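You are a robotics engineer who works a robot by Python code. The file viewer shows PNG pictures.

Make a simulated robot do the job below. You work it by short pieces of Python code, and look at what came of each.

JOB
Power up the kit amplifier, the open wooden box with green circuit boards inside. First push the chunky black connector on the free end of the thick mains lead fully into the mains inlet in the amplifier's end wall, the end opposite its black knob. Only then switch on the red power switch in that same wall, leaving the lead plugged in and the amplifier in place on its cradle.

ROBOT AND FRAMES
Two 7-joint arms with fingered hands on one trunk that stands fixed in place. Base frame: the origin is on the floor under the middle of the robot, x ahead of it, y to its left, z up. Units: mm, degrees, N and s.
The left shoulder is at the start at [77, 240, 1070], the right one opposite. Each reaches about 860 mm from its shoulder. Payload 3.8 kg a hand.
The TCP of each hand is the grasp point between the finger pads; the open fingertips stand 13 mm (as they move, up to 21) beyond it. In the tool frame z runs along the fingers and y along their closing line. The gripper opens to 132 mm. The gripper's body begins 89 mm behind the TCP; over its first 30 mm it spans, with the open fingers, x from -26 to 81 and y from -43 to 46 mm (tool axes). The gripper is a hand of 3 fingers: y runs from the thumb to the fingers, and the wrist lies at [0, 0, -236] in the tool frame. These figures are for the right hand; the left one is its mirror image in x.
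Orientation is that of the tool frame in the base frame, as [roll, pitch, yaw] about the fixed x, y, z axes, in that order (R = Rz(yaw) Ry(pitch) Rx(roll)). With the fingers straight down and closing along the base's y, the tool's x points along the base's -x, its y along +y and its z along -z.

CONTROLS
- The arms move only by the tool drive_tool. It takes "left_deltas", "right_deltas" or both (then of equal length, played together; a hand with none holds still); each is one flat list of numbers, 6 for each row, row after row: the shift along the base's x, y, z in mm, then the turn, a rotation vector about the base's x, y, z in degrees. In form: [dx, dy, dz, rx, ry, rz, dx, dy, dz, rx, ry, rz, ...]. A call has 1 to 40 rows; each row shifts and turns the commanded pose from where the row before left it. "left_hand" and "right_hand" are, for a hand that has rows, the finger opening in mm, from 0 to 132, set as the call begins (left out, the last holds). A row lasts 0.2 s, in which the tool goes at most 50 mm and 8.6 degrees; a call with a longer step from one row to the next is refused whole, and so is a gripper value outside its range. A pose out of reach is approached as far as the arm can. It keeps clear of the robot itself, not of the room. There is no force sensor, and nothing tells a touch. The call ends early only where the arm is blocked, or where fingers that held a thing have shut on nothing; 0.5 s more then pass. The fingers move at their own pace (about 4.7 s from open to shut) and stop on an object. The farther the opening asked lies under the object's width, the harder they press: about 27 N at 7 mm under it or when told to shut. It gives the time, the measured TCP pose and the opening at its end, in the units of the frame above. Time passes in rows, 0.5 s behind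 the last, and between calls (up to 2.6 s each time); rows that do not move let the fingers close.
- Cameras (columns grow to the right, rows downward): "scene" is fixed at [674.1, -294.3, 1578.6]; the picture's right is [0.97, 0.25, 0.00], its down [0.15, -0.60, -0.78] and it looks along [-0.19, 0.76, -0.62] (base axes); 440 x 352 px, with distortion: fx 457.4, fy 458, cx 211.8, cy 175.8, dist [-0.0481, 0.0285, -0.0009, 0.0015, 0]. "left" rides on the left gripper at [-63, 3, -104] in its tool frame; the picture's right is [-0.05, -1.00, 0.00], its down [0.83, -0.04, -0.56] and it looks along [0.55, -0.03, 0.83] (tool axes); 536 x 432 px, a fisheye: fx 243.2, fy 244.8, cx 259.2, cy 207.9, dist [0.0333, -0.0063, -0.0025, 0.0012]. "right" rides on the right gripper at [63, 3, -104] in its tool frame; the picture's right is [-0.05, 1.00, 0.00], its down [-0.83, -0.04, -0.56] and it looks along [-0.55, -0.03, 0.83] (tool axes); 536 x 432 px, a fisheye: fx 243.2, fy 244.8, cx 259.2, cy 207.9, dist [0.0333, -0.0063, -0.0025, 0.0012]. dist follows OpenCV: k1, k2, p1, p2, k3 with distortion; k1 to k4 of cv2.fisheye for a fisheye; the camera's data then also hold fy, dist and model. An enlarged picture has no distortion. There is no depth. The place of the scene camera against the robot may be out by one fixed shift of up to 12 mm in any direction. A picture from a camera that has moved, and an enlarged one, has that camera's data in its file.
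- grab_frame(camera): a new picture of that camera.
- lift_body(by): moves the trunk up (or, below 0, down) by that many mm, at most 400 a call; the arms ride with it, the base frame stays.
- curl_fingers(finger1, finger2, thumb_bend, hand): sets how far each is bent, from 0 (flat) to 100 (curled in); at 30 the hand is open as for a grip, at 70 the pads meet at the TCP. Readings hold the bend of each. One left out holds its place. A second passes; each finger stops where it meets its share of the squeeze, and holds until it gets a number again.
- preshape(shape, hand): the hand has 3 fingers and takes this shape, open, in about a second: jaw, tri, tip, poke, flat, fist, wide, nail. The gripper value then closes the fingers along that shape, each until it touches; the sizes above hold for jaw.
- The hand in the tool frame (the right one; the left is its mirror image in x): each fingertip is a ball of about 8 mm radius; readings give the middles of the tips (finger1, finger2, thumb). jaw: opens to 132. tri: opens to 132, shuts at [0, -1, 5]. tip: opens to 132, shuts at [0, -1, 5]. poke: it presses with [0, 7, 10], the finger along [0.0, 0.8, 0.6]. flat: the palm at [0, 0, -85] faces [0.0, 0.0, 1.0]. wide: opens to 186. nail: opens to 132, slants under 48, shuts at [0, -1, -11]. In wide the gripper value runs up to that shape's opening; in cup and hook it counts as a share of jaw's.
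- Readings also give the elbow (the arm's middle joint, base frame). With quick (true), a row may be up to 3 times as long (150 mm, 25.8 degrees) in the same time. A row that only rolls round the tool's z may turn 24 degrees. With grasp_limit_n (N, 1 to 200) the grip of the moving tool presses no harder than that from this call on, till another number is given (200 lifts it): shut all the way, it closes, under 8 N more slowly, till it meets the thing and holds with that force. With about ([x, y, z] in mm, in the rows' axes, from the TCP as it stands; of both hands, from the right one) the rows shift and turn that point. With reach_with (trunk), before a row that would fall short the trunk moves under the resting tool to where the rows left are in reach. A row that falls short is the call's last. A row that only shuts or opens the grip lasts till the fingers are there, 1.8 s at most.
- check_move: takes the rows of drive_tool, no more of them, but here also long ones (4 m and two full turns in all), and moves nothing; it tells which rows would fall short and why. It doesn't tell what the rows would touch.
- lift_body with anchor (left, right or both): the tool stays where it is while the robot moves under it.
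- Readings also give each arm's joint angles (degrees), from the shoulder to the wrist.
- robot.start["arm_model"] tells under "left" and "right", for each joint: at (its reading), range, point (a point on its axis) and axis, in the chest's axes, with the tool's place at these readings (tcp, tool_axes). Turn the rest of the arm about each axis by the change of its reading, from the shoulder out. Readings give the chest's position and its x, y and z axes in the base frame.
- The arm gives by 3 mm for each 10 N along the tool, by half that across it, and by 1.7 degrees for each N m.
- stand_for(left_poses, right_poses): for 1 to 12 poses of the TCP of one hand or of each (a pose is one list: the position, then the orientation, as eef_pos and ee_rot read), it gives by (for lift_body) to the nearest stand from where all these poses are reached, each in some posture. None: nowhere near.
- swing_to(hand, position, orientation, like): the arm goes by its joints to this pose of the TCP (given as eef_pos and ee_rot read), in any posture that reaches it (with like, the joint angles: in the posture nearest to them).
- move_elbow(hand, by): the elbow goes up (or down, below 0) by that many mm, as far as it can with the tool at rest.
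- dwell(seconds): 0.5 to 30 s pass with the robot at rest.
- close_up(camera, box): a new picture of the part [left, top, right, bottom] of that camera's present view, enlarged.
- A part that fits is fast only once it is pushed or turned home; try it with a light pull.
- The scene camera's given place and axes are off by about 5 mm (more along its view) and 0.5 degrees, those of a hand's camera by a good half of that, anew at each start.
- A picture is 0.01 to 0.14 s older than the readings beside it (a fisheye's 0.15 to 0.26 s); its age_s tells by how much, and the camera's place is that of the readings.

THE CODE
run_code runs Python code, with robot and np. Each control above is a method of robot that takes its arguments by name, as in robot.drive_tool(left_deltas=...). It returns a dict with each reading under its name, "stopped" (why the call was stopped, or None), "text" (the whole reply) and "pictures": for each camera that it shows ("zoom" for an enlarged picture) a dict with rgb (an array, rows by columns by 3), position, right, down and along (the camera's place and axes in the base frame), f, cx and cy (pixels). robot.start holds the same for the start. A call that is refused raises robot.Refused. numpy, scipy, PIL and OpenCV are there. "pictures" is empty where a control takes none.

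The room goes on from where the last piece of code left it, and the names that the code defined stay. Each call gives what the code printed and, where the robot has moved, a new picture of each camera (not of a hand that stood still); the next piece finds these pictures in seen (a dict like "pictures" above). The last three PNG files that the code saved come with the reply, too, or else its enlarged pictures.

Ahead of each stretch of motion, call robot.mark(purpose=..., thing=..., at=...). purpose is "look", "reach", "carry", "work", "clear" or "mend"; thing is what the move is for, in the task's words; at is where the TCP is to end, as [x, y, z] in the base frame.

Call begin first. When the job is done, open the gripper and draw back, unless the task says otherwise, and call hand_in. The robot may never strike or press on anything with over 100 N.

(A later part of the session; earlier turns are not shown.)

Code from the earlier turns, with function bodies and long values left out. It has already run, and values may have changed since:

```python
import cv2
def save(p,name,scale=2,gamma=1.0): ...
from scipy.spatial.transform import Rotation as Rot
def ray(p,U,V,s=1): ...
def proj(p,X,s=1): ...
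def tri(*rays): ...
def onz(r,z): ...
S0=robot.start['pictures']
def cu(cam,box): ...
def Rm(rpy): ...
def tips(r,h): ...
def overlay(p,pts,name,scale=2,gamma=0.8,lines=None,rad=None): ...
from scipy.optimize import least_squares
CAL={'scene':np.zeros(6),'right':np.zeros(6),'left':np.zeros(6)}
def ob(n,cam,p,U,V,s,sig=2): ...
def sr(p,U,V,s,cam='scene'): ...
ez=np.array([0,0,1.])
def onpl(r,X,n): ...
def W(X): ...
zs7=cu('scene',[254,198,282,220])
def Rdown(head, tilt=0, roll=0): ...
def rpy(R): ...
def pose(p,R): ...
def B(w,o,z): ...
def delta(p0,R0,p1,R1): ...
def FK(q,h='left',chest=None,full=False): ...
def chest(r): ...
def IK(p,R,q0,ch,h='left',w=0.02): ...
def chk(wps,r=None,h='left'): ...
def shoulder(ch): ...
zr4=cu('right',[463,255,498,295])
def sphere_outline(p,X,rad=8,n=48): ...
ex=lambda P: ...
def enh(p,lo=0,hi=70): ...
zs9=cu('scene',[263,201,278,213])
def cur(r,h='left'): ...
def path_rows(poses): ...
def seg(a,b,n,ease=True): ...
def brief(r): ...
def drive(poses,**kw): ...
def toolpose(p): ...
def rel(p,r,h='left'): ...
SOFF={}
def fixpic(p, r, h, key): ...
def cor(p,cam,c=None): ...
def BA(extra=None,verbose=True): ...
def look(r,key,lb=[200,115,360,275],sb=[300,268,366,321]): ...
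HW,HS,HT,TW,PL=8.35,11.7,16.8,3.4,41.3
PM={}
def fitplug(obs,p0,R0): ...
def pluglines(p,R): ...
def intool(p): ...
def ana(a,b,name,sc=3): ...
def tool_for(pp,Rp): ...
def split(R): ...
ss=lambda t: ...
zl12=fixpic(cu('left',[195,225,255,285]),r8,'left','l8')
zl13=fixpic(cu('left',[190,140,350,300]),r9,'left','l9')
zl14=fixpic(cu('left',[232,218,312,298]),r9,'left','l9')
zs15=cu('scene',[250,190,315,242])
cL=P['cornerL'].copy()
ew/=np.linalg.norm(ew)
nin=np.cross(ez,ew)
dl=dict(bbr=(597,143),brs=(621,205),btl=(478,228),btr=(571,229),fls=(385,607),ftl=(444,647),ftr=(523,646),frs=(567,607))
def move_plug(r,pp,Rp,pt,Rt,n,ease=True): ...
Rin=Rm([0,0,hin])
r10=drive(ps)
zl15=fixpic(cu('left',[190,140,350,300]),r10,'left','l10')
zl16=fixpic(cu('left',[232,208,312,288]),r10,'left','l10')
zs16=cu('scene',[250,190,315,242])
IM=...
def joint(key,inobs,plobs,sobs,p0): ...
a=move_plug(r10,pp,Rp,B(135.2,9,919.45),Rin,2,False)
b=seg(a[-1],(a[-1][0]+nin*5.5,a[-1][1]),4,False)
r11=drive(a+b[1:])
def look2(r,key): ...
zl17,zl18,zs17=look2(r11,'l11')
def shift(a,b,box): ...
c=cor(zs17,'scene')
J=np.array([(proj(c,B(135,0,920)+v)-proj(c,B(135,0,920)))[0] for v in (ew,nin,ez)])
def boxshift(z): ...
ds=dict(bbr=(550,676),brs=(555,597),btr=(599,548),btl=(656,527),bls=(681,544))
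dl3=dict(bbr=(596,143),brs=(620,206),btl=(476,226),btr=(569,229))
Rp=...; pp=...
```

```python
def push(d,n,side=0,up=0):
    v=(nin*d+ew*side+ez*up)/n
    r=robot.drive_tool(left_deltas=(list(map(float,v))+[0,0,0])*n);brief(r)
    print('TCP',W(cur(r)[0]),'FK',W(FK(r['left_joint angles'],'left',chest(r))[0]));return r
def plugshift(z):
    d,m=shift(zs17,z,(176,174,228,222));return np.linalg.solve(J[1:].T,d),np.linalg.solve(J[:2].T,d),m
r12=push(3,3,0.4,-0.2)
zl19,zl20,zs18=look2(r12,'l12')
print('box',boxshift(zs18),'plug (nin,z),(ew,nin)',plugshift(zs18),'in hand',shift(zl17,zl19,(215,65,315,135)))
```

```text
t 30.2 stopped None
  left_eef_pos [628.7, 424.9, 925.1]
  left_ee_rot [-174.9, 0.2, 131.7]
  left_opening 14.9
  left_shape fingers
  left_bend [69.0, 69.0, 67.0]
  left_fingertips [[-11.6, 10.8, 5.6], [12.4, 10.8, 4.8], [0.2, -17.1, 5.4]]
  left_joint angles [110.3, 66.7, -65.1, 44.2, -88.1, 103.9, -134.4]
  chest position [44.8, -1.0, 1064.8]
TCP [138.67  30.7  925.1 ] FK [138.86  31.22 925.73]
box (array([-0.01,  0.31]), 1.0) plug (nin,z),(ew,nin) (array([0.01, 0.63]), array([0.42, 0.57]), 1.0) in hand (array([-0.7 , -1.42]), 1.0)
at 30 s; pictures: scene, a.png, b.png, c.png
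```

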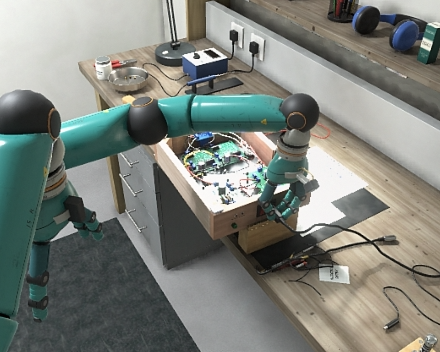

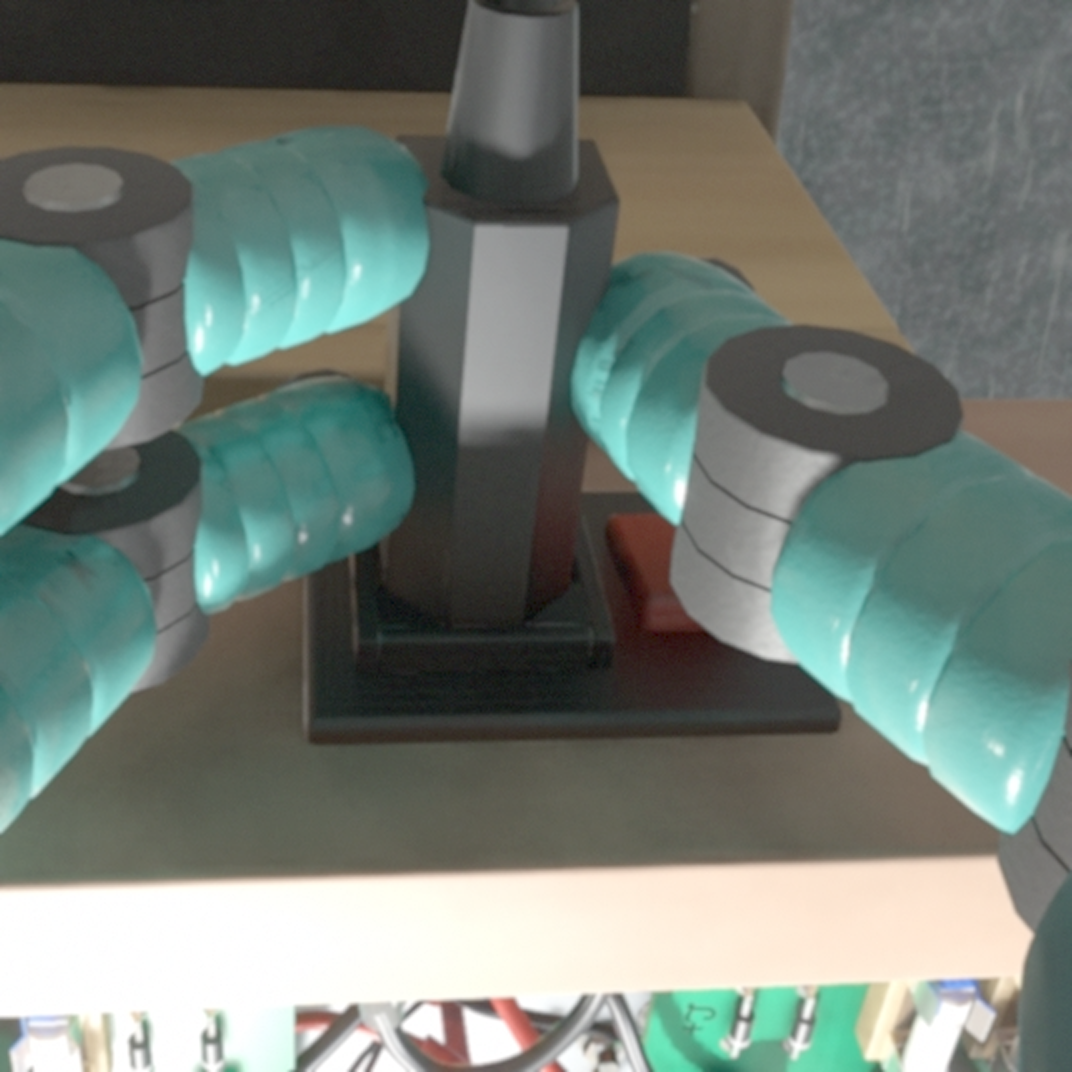

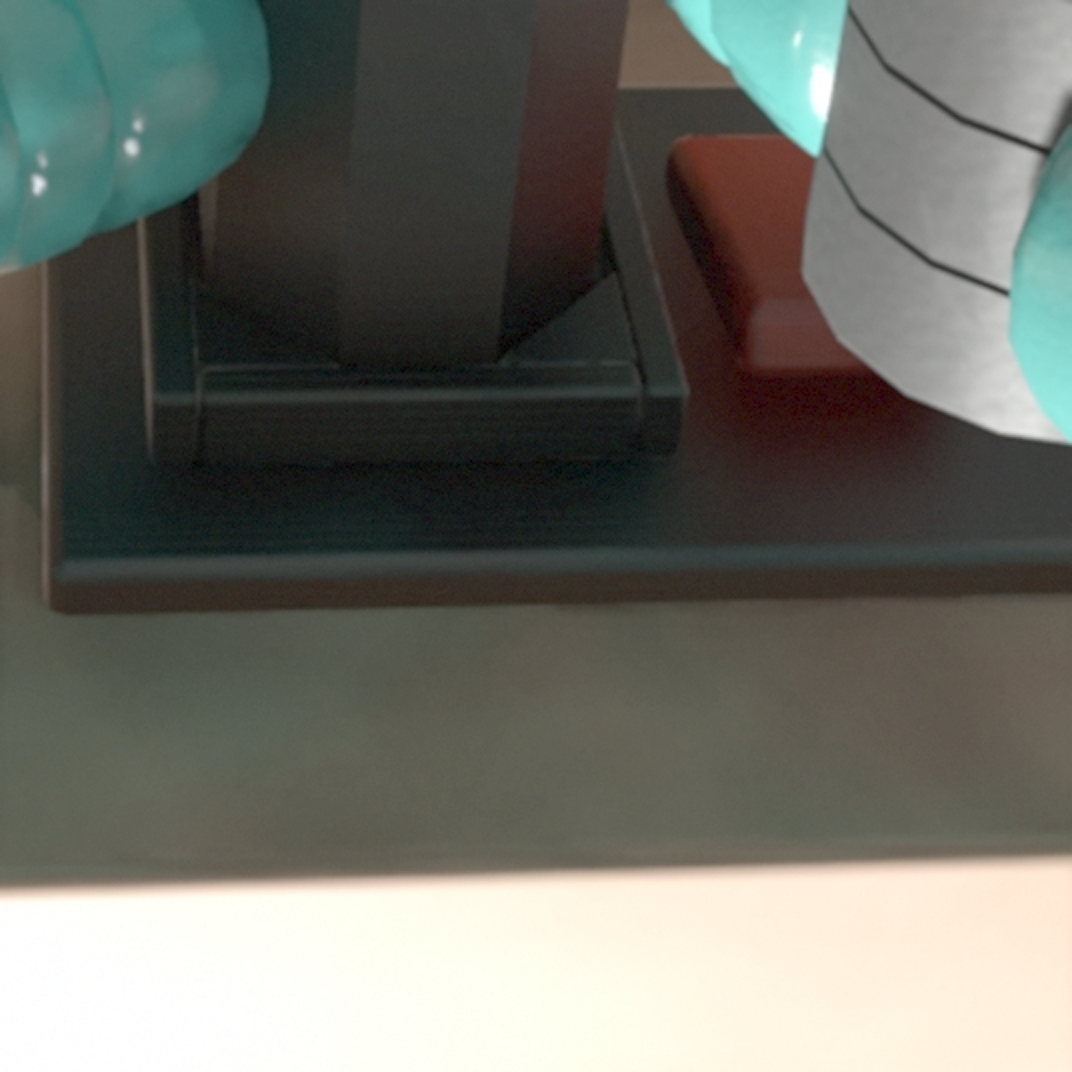

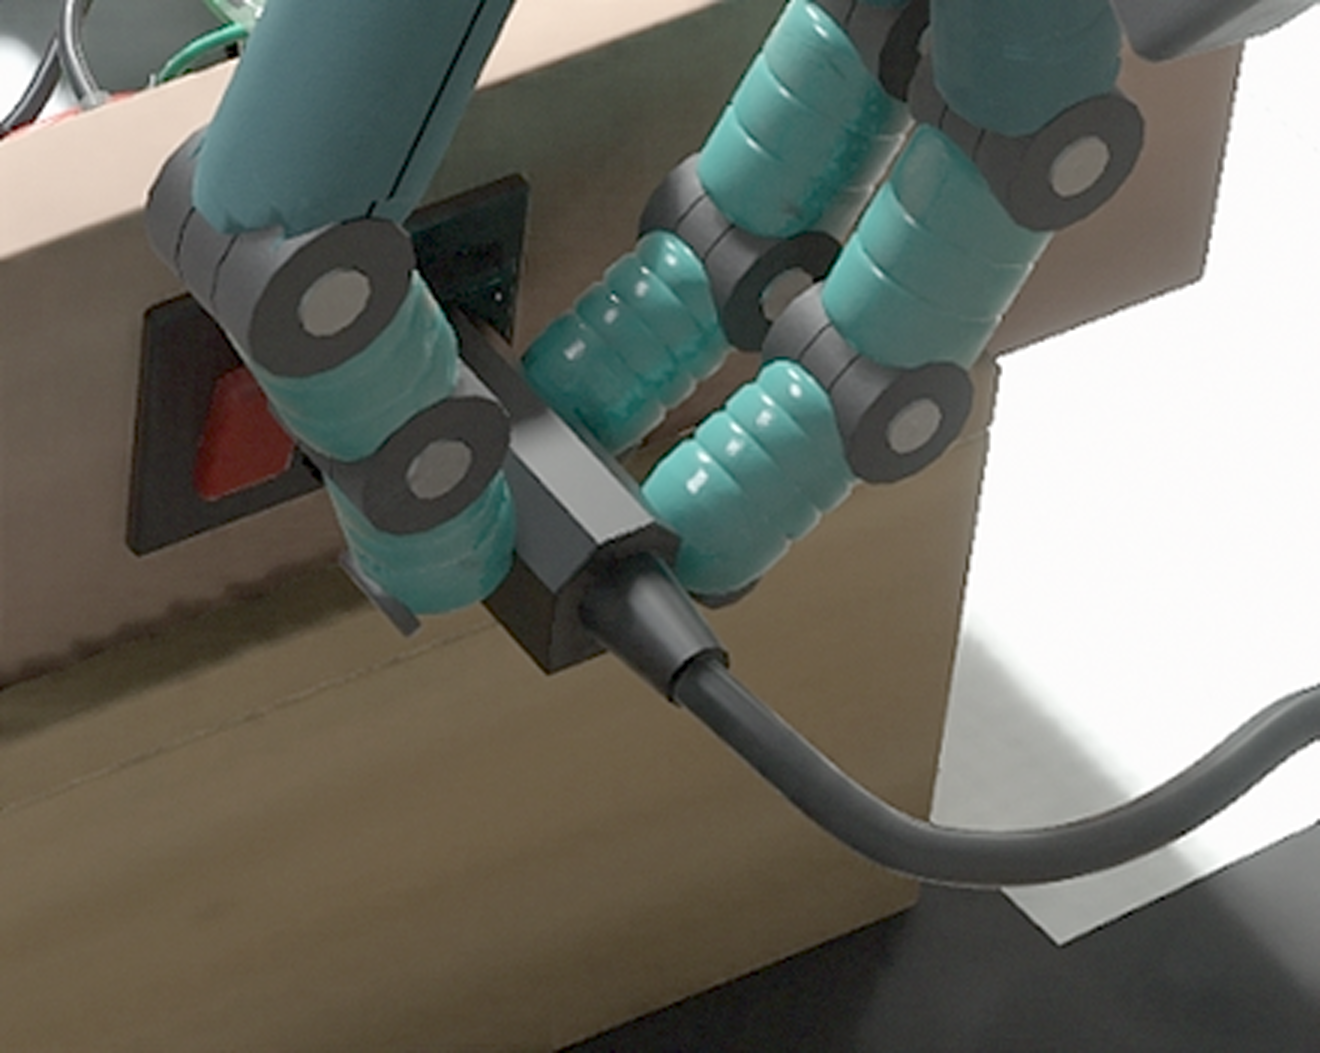

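```python
r13=push(2.5,3,0,-0.4)
zl21,zl22,zs19=look2(r13,'l13')
print('box',boxshift(zs19),'plug (nin,z),(ew,nin)',plugshift(zs19),'in hand',shift(zl17,zl21,(215,65,315,135)))
print('inlet in left cam',shift(zl17,zl19,(145,310,320,385)),shift(zl17,zl21,(145,310,320,385)))
```

```text
t 31.0 stopped None
  left_eef_pos [628.7, 425.3, 925.1]
  left_ee_rot [-174.9, 0.3, 131.8]
  left_opening 14.9
  left_shape fingers
  left_bend [69.0, 69.0, 67.0]
  left_fingertips [[-11.6, 10.8, 5.6], [12.5, 10.8, 3.7], [0.2, -17.1, 5.4]]
  left_joint angles [110.3, 66.8, -65.1, 44.3, -87.9, 103.8, -134.6]
  chest position [44.4, -0.4, 1063.6]
TCP [138.93  30.4  925.1 ] FK [138.89  30.8  924.99]
box (array([0.02, 0.39]), 1.0) plug (nin,z),(ew,nin) (array([0.38, 0.48]), array([0.32, 0.81]), 1.0) in hand (array([-0.71, -1.89]), 1.0)
inlet in left cam (array([ 1.45, -5.16]), 0.99) (array([ 2.59, -6.39]), 0.99)
at 31 s; pictures: scene, a.png, b.png, c.png
```

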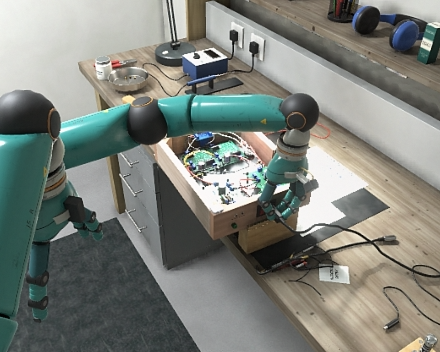

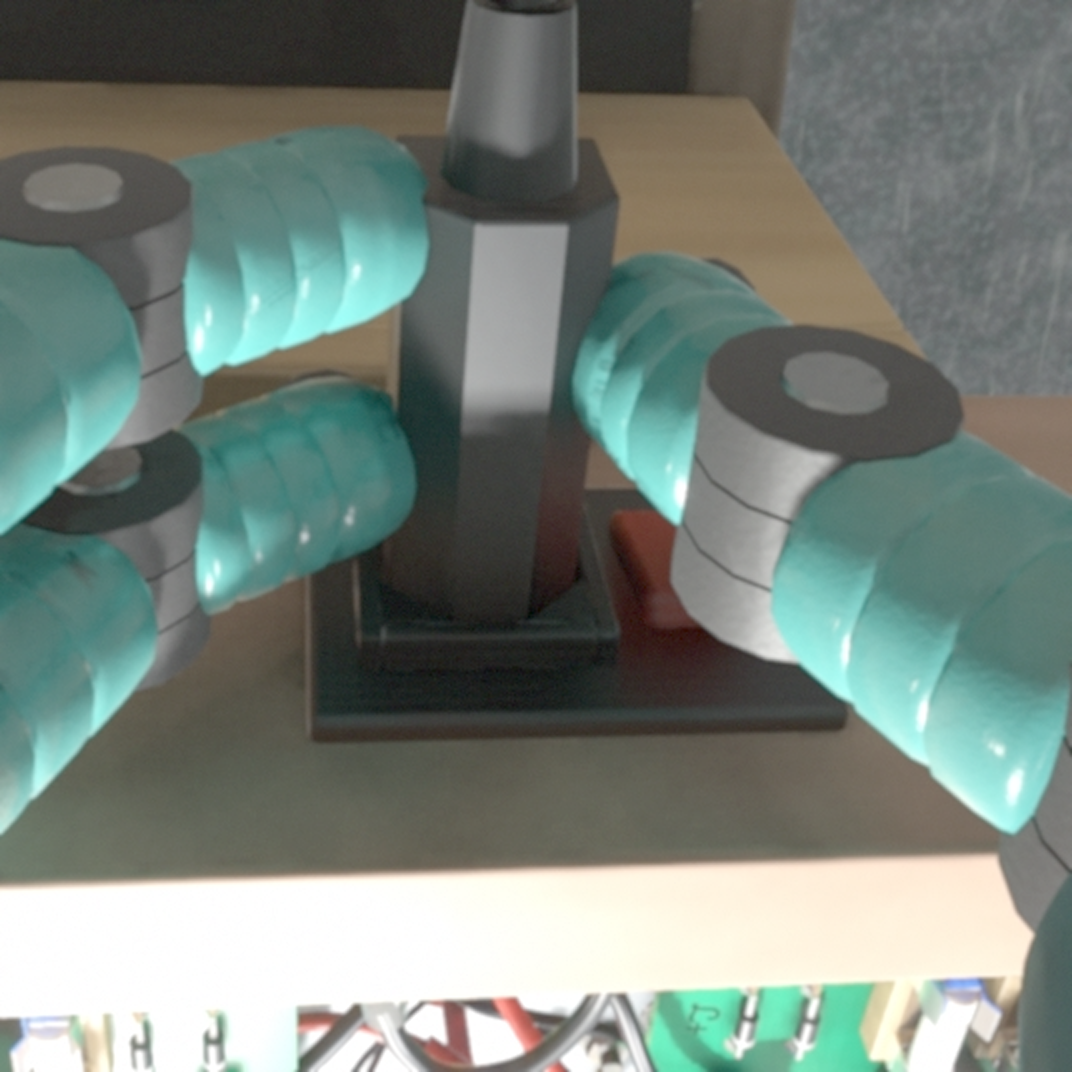

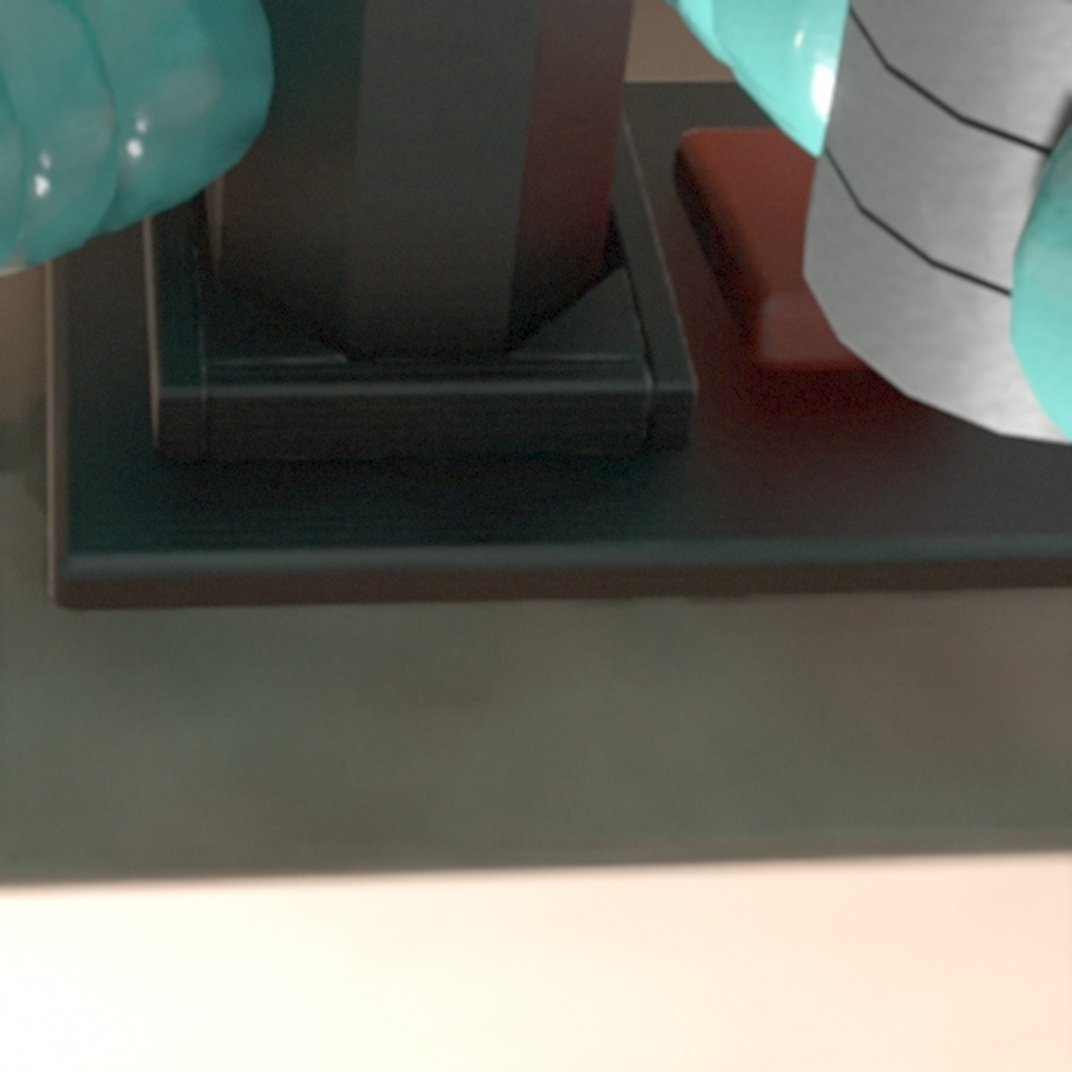

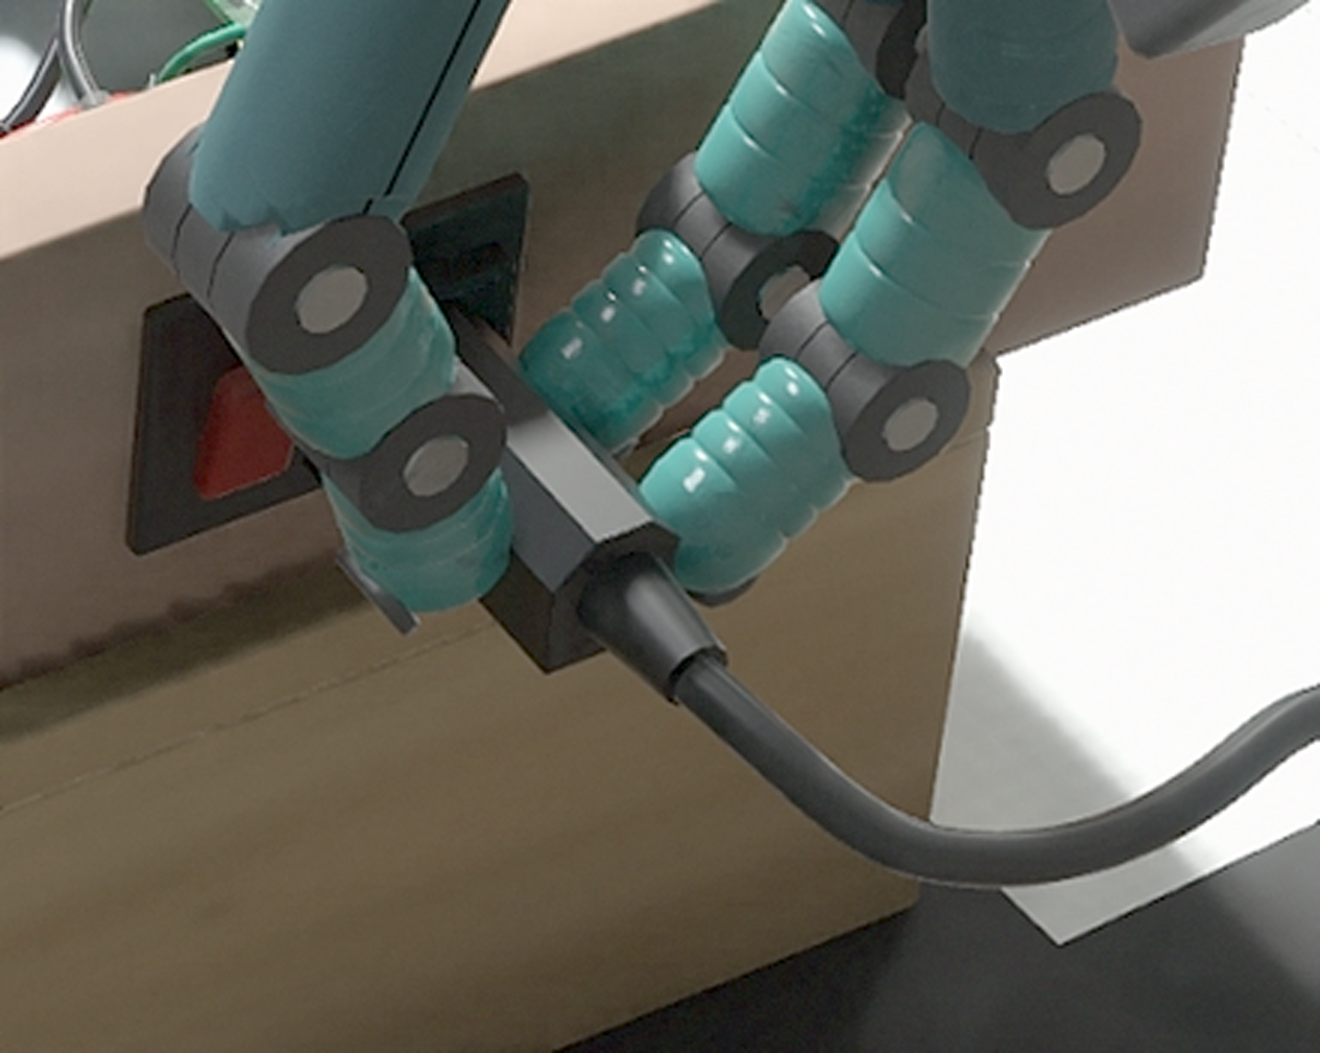

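```python
def along_line(X,p,q,s,cam):
    c=cor(p,cam);ts=np.linspace(0,15,301);e=np.linalg.norm(proj(c,X+np.outer(ts,nin),s)-q,axis=1);return ts[e.argmin()].round(2),e.min().round(1)
print('floor depth',along_line(IM['inBR'],zl14,(167,363),2,'left'),along_line(IM['inBL'],zl14,(496,353),2,'left'),along_line(IM['inBR'],zs9,(783,625),3,'scene'))
print('rim height',along_line(IM['shTL'],zl14,(604,635),2,'left'),along_line(IM['shTR'],zl14,(158,658),2,'left'))
ds=dict(bbr=(548,672),brs=(553,592),btr=(597,543),btl=(654,521),bls=(679,538))
dl3=dict(bbr=(595,139),brs=(619,202),btl=(474,222),btr=(568,225),bbl=(397,135))
IM0=dict(IM);IM={n:v+0.39*nin for n,v in IM0.items()}
pp,Rp=joint('l13',[(zl22,dict(shTL=(697,382),shTR=(160,392),inTR=(347,359),inTL=(512,355),inSL=(623,267))),(zl21,dict(wTR=(314,742),wTL=(842,728)))],[(zl21,dl3)],[(zs19,ds)],B(135,4,920))
IM=IM0
print(W(pp),rpy(Rp),W(pp-Rp[:,0]*PL),'depth',7.1-0.39-W(pp)[1])
overlay(cor(zl22,'left'),None,'a.png',2,0.45,lines=pluglines(pp,Rp))
```

```text
floor depth (np.float64(3.2), np.float64(4.2)) (np.float64(3.15), np.float64(0.4)) (np.float64(3.55), np.float64(8.8))
rim height (np.float64(3.35), np.float64(0.1)) (np.float64(3.55), np.float64(3.6))
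rms 1.057808603365216 [ 0.2   1.17 -0.08 -0.12  0.03  0.03]
[135.21   2.99 918.95] [ -0.12   0.28 131.9 ] [135.37  44.29 919.15] depth 3.719474670132628
at 31 s; pictures: a.png
```

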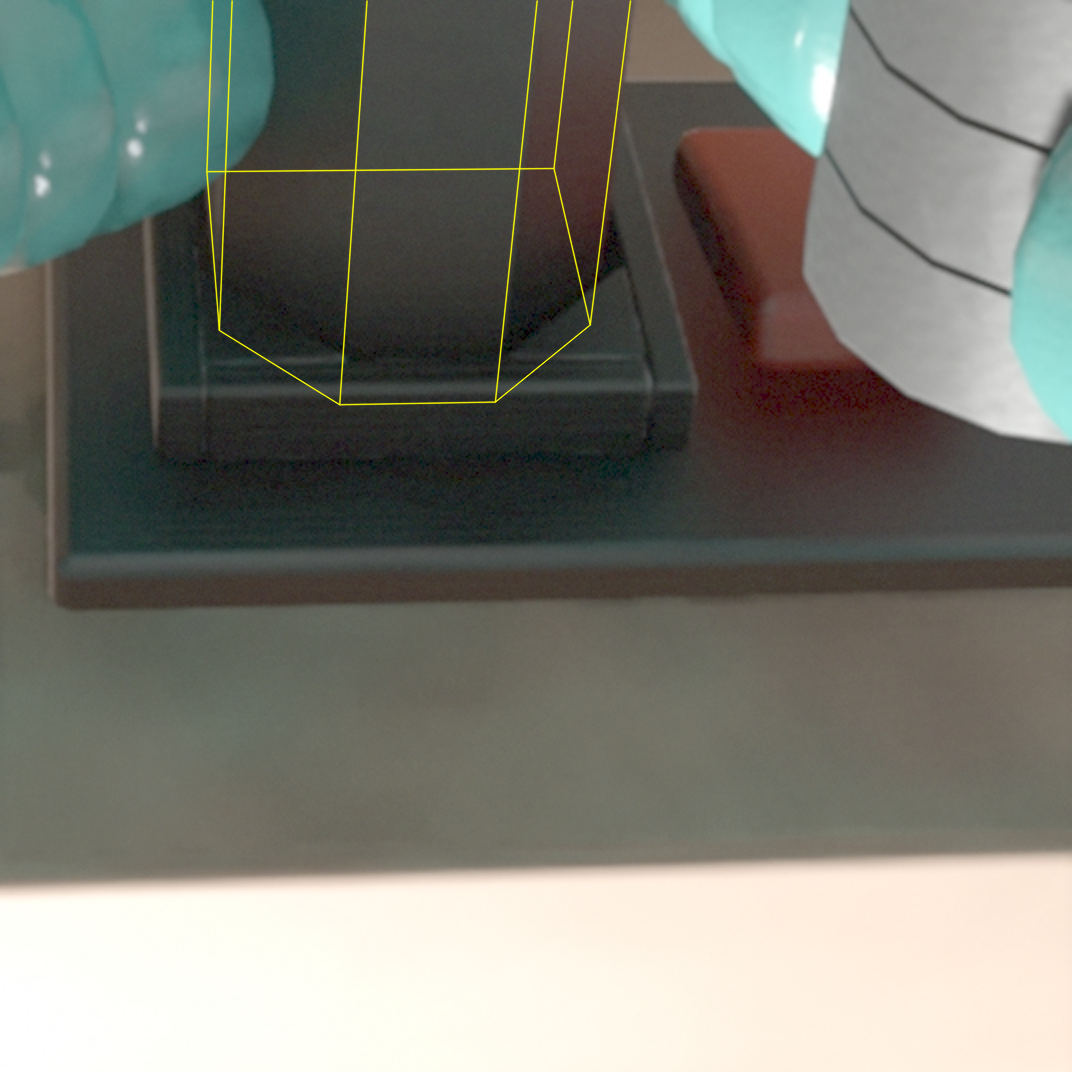

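```python
r14=push(-6.3,5)
zl23,zl24,zs20=look2(r14,'l14')
print('box',boxshift(zs20),'plug (nin,z),(ew,nin)',plugshift(zs20),'in hand',shift(zl17,zl23,(215,65,315,135)))
print('inlet in left cam',shift(zl17,zl21,(145,310,320,385)),shift(zl17,zl23,(145,310,320,385)))
```

```text
t 32.2 stopped None
  left_eef_pos [629.0, 425.0, 925.0]
  left_ee_rot [-174.8, -0.1, 131.9]
  left_opening 14.9
  left_shape fingers
  left_bend [69.0, 69.0, 67.0]
  left_fingertips [[-11.6, 10.8, 5.6], [12.5, 10.8, 3.7], [0.2, -17.1, 5.4]]
  left_joint angles [110.5, 66.2, -65.2, 43.4, -88.3, 104.1, -134.7]
  chest position [42.8, 0.5, 1064.3]
TCP [138.96  30.83 925.  ] FK [138.56  29.85 925.27]
box (array([0.03, 0.47]), 1.0) plug (nin,z),(ew,nin) (array([0.41, 0.48]), array([0.32, 0.84]), 1.0) in hand (array([-0.93, -0.56]), 1.0)
inlet in left cam (array([ 2.59, -6.39]), 0.99) (array([ 1.64, -5.8 ]), 0.99)
at 32 s; pictures: scene, a.png, b.png, c.png
```

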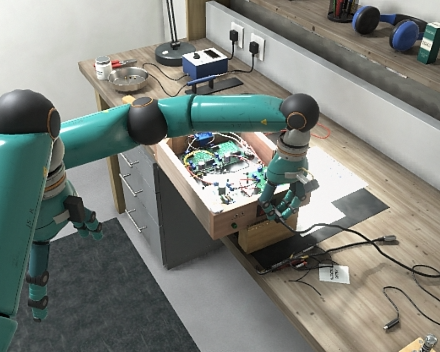

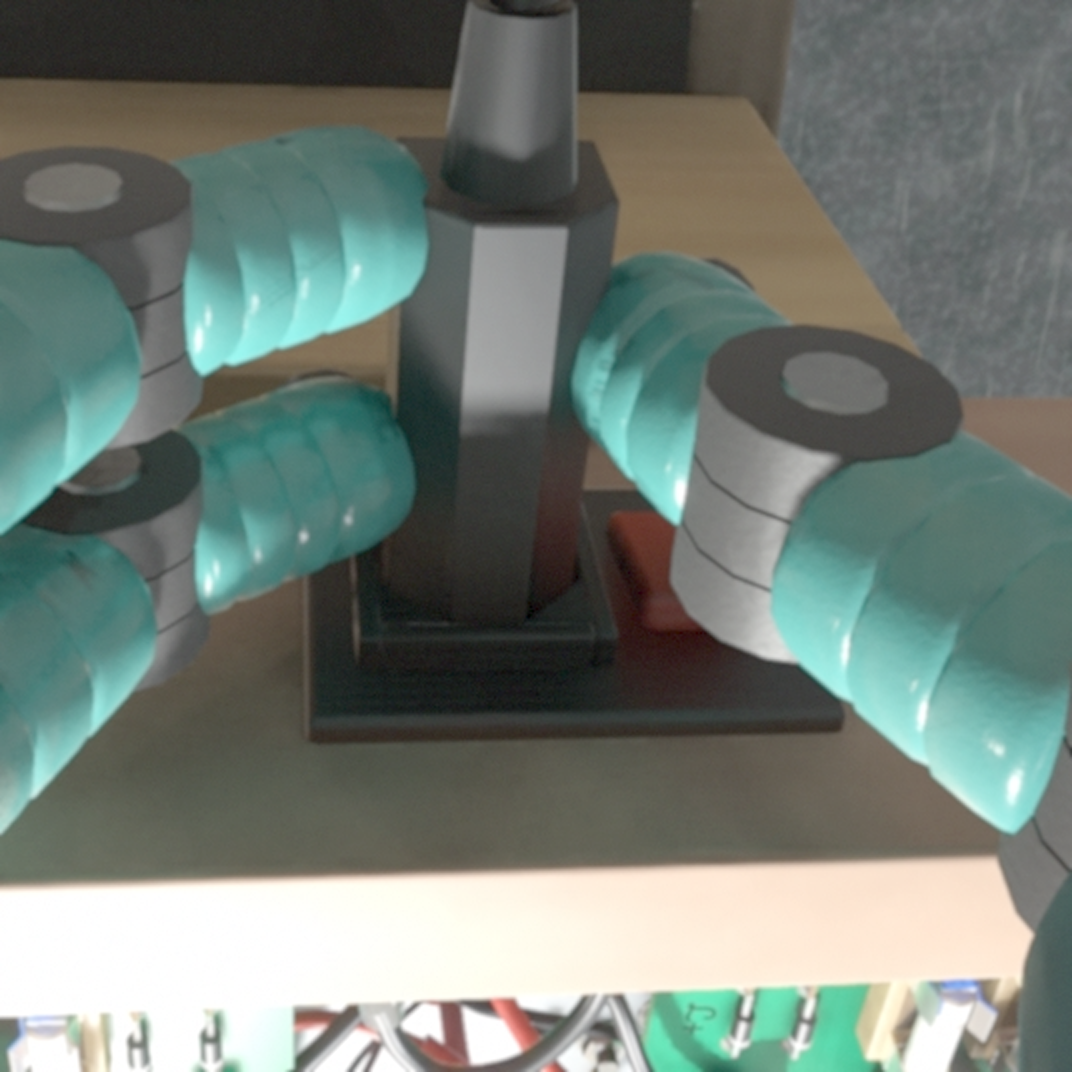

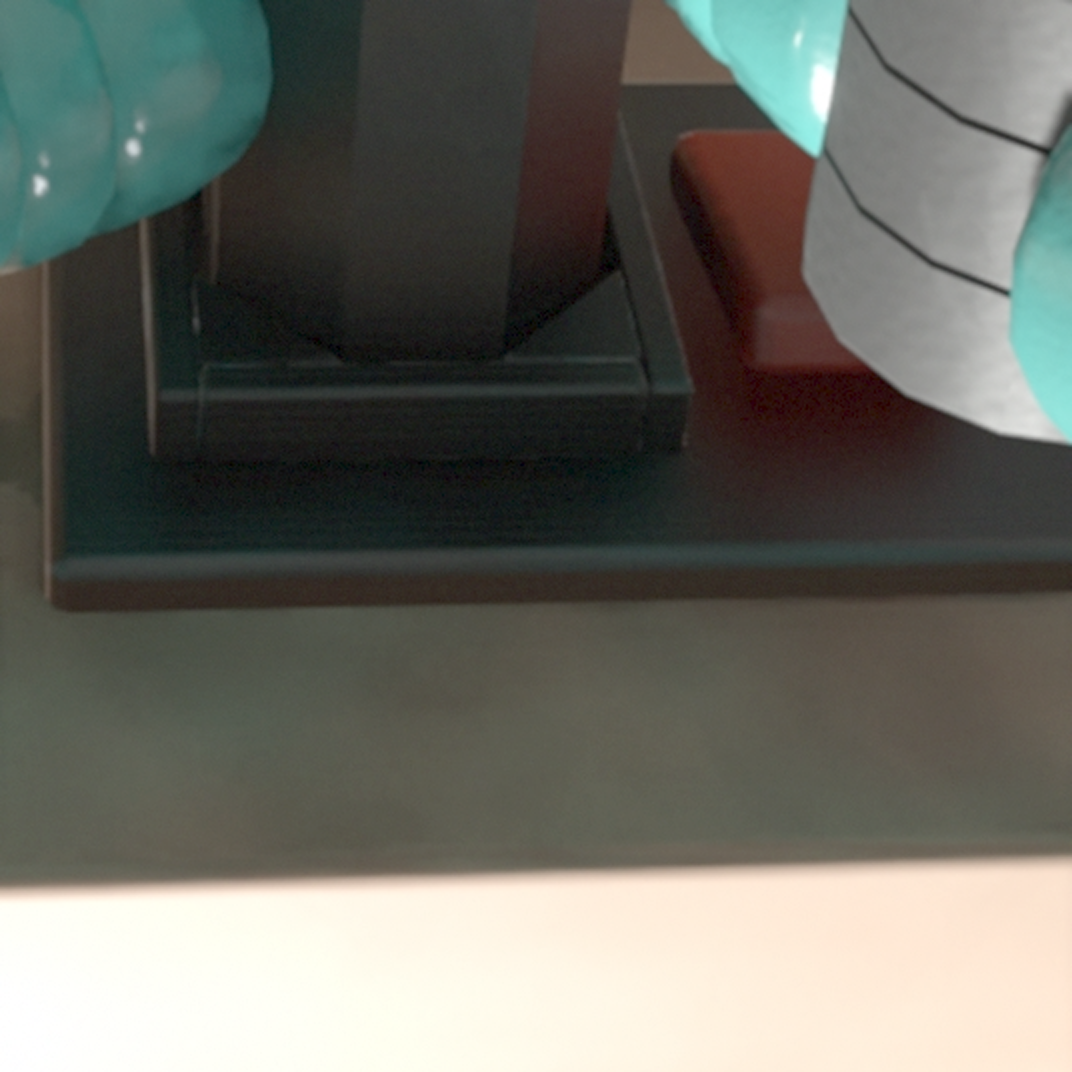

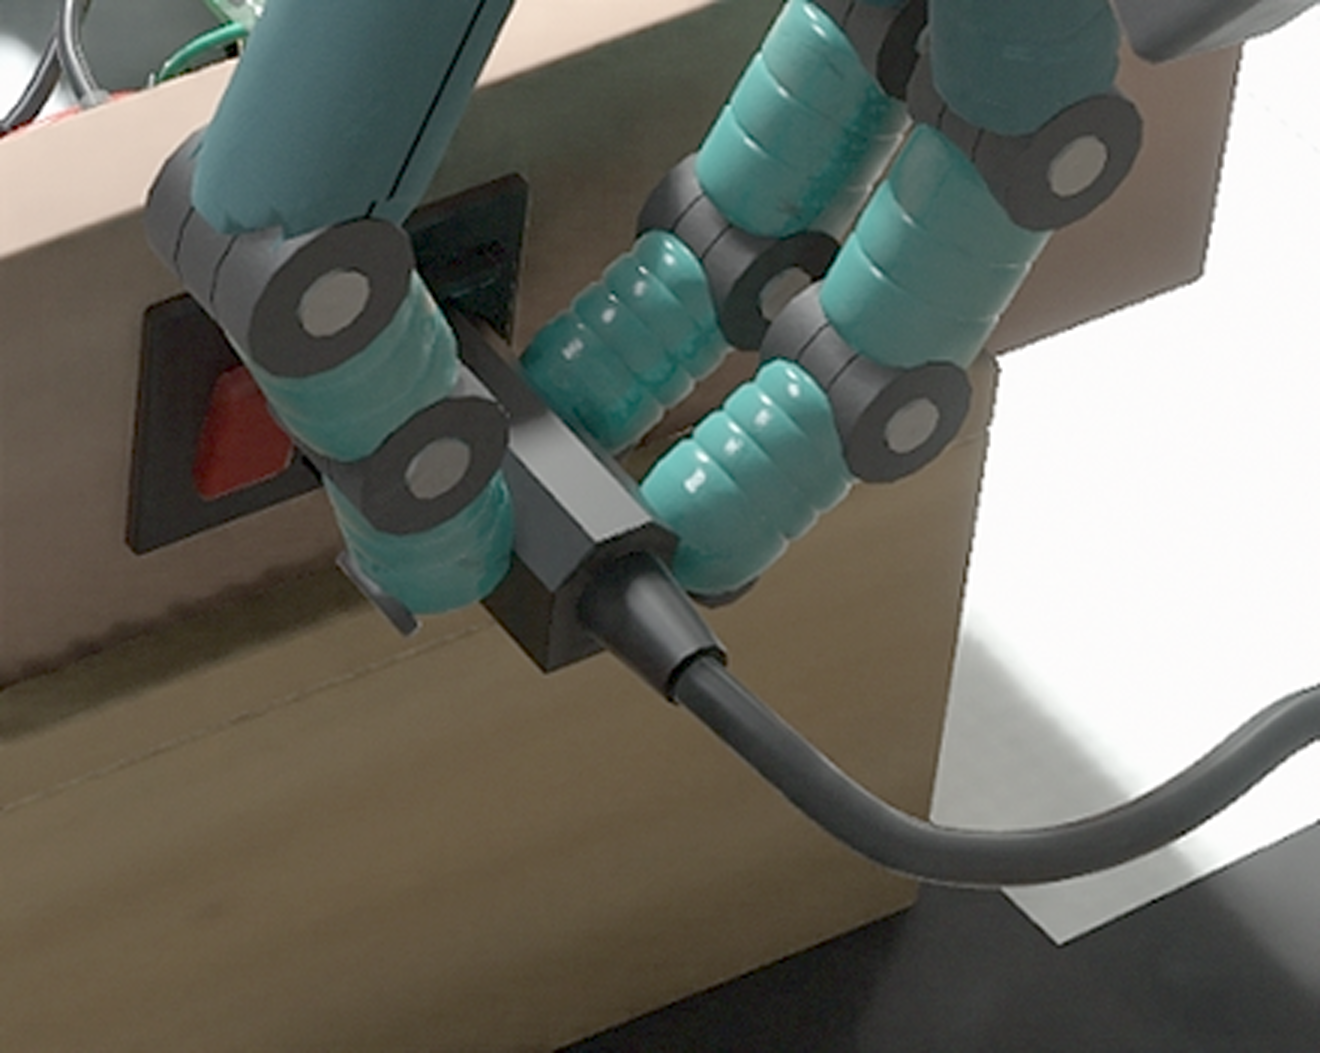

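```python
r15=push(-1.0,2)
zl25,zl26,zs21=look2(r15,'l15')
print('box',boxshift(zs21),'plug (nin,z),(ew,nin)',plugshift(zs21),'in hand',shift(zl17,zl25,(215,65,315,135)))
print('inlet in left cam',shift(zl17,zl25,(145,310,320,385)))
```

```text
t 32.6 stopped None
  left_eef_pos [629.0, 424.9, 924.9]
  left_ee_rot [-174.8, -0.2, 131.9]
  left_opening 14.9
  left_shape fingers
  left_bend [69.0, 69.0, 67.0]
  left_fingertips [[-11.6, 10.8, 5.6], [12.5, 10.8, 3.7], [0.2, -17.1, 5.4]]
  left_joint angles [110.5, 66.2, -65.3, 43.4, -88.3, 104.1, -134.7]
  chest position [42.7, 0.6, 1064.3]
TCP [138.89  30.9  924.9 ] FK [138.57  29.42 924.92]
box (array([0.06, 0.48]), 1.0) plug (nin,z),(ew,nin) (array([0.33, 0.54]), array([0.36, 0.82]), 1.0) in hand (array([-0.46,  0.7 ]), 1.0)
inlet in left cam (array([ 2.59, -4.84]), 0.99)
at 33 s; pictures: scene, a.png, b.png, c.png
```

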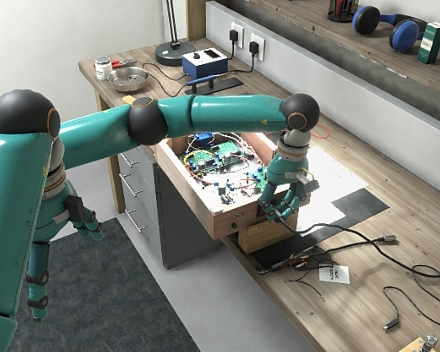

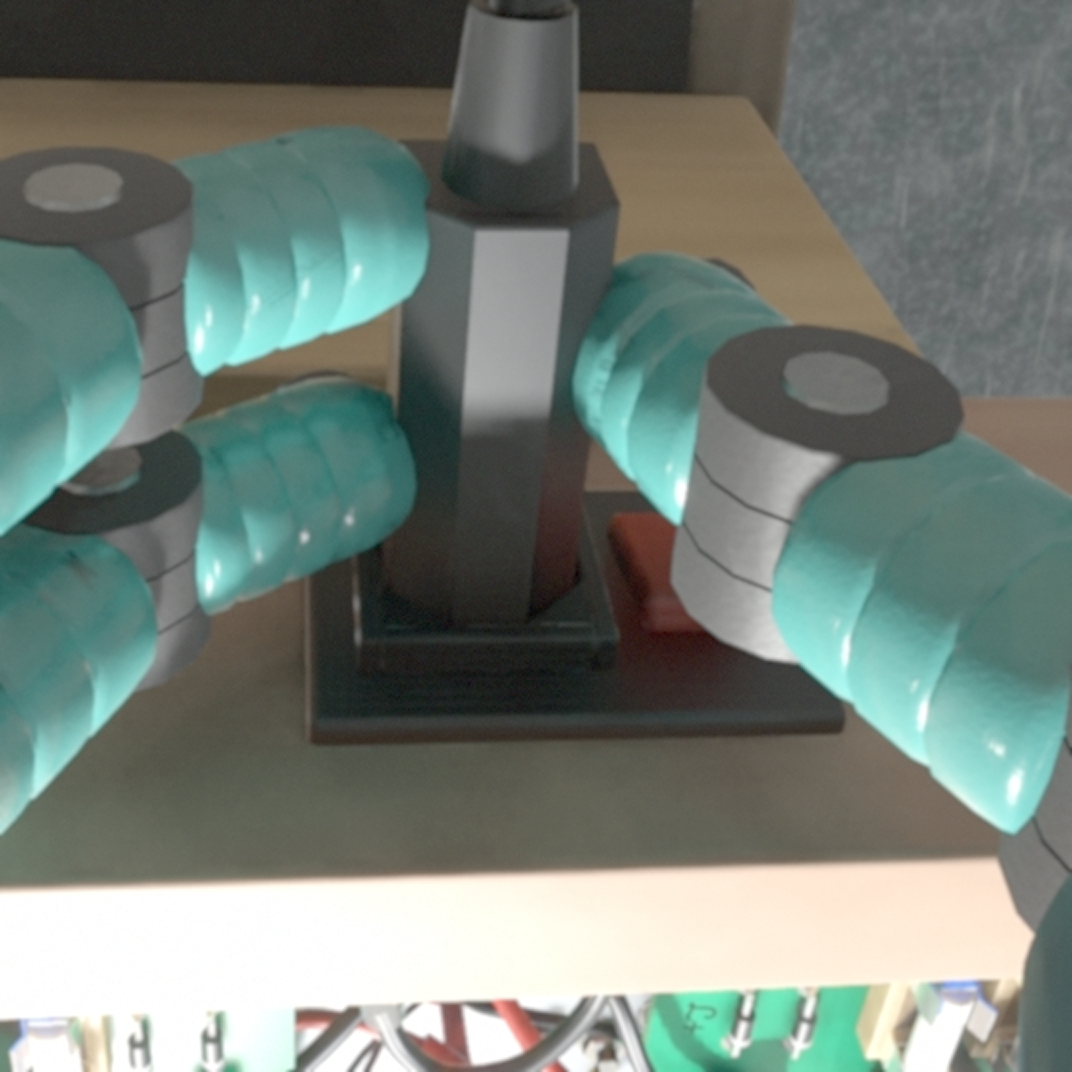

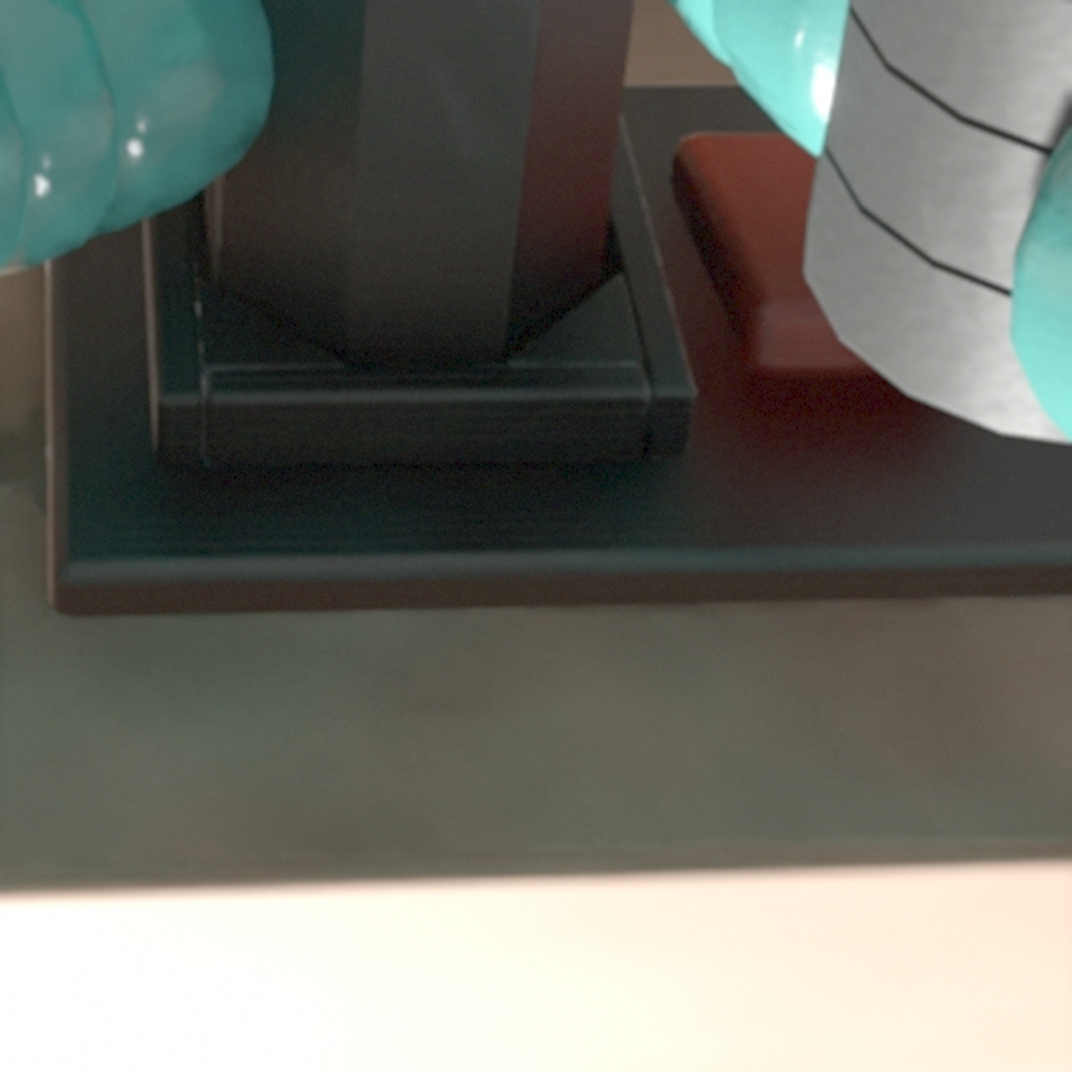

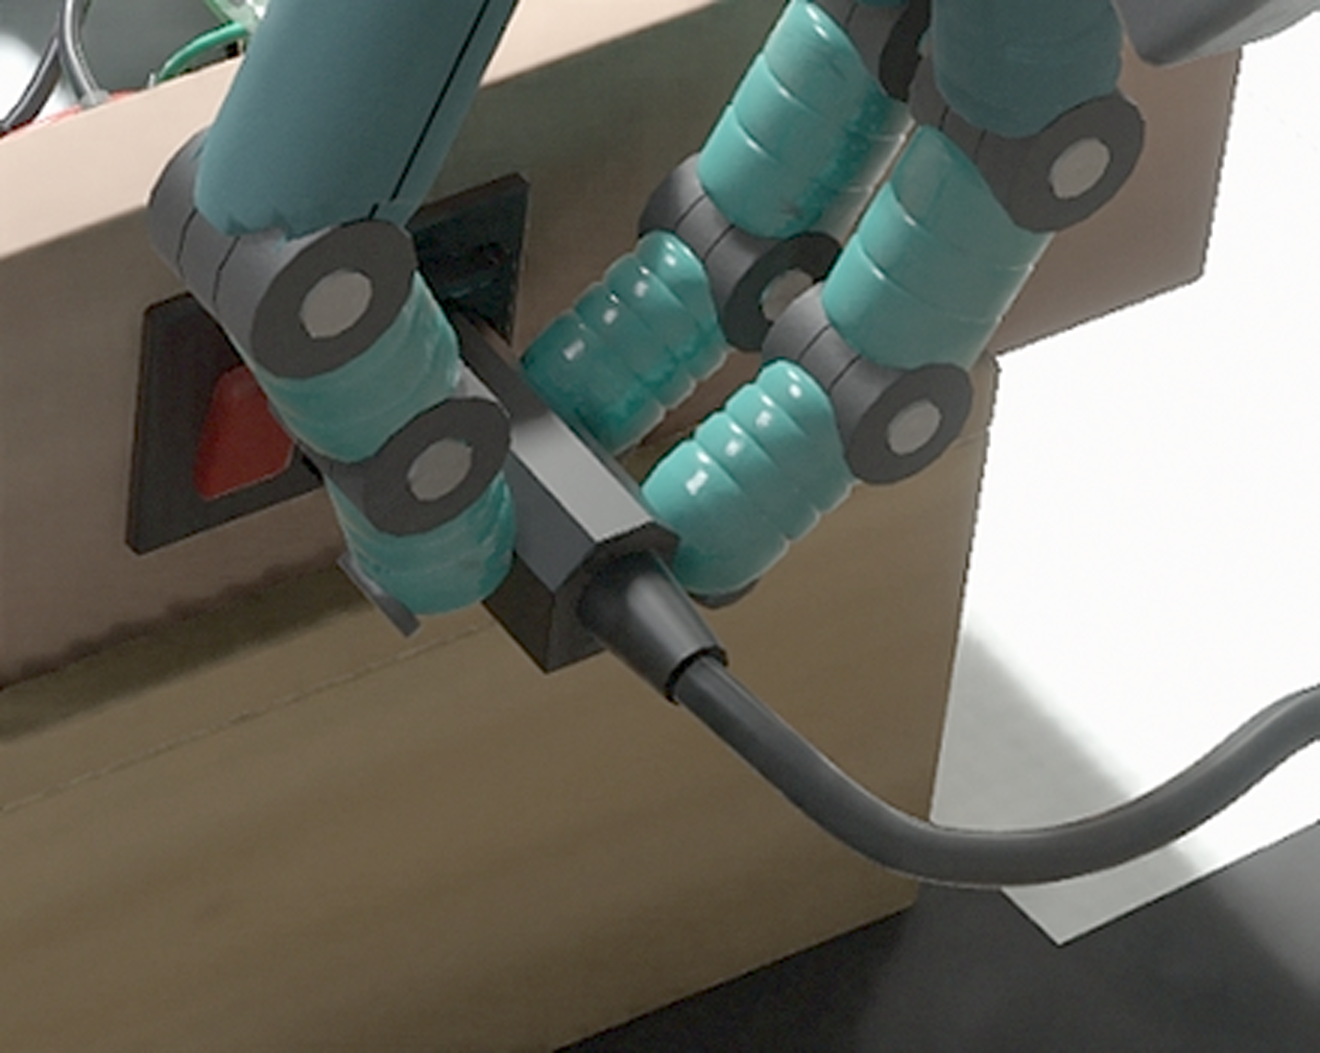

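```python
SW={}
for n,a,b,c_ in [('TL',(235,378),(862,500),(742,600)),('TR',(370,335),(662,503),(570,518)),('BR',(328,487),(598,328),(577,359)),('BL',(208,527),(766,321),(724,434))]:
    X,e=tri(sr(zs7,*a,2),sr(zl14,*b,2,'left'),sr(zl12,*c_,2,'left'));SW[n]=X;print(n,W(X),e)
print('side view',W(onpl(sr(zr4,305,428,2,'right'),B(110,0,0),ew)),W(onpl(sr(zr4,411,553,2,'right'),B(110,0,0),ew)),W(onpl(sr(zr4,428,596,2,'right'),B(120.5,0,0),ew)))
ft=intool(seen['left'] if 'left' in seen else S0['left'])
def kn(q,x): return onpl(ray(ft,*q),np.array([x,0,0.]),np.array([1,0,0.]))[1:]
TH={30:[(-74.9,4.2),kn((403,206),-11.5),kn((416,254),-12.5)],50:[(-43,4.4),kn((361,204),-11.5),kn((417,252),-12.5)],66:[(-17.5,5.4),kn((318,197),-11.5),kn((381,240),-12.5)]}
FI={30:[(74.1,4.7),kn((110,173),-22.5),kn((88,213),-23.5)],67:[(12.8,4.7),kn((192,168),-22.5),kn((135,205),-23.5)]}
print(TH,FI)
```

```text
TL [110.04   7.67 926.29] [0.1, 0.1, 0.0]
TR [120.75   8.37 926.7 ] [0.2, 0.2, 0.3]
BR [120.33   5.35 910.01] [0.5, 0.1, 0.4]
BL [110.54   4.92 909.7 ] [0.3, 0.1, 0.3]
side view [110.     5.54 910.5 ] [110.     8.55 926.64] [120.5    9.11 927.15]
{30: [(-74.9, 4.2), array([-66.72, -18.71]), array([-54.27, -51.73])], 50: [(-43, 4.4), array([-43.84, -19.34]), array([-55.31, -50.74])], 66: [(-17.5, 5.4), array([-24.79, -15.72]), array([-42.55, -44.3 ])]} {30: [(74.1, 4.7), array([ 62.75, -22.77]), array([ 53.86, -52.08])], 67: [(12.8, 4.7), array([ 27.97, -16.89]), array([ 39.19, -46.34])]}
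at 33 s; pictures: none, as the robot has not moved
```

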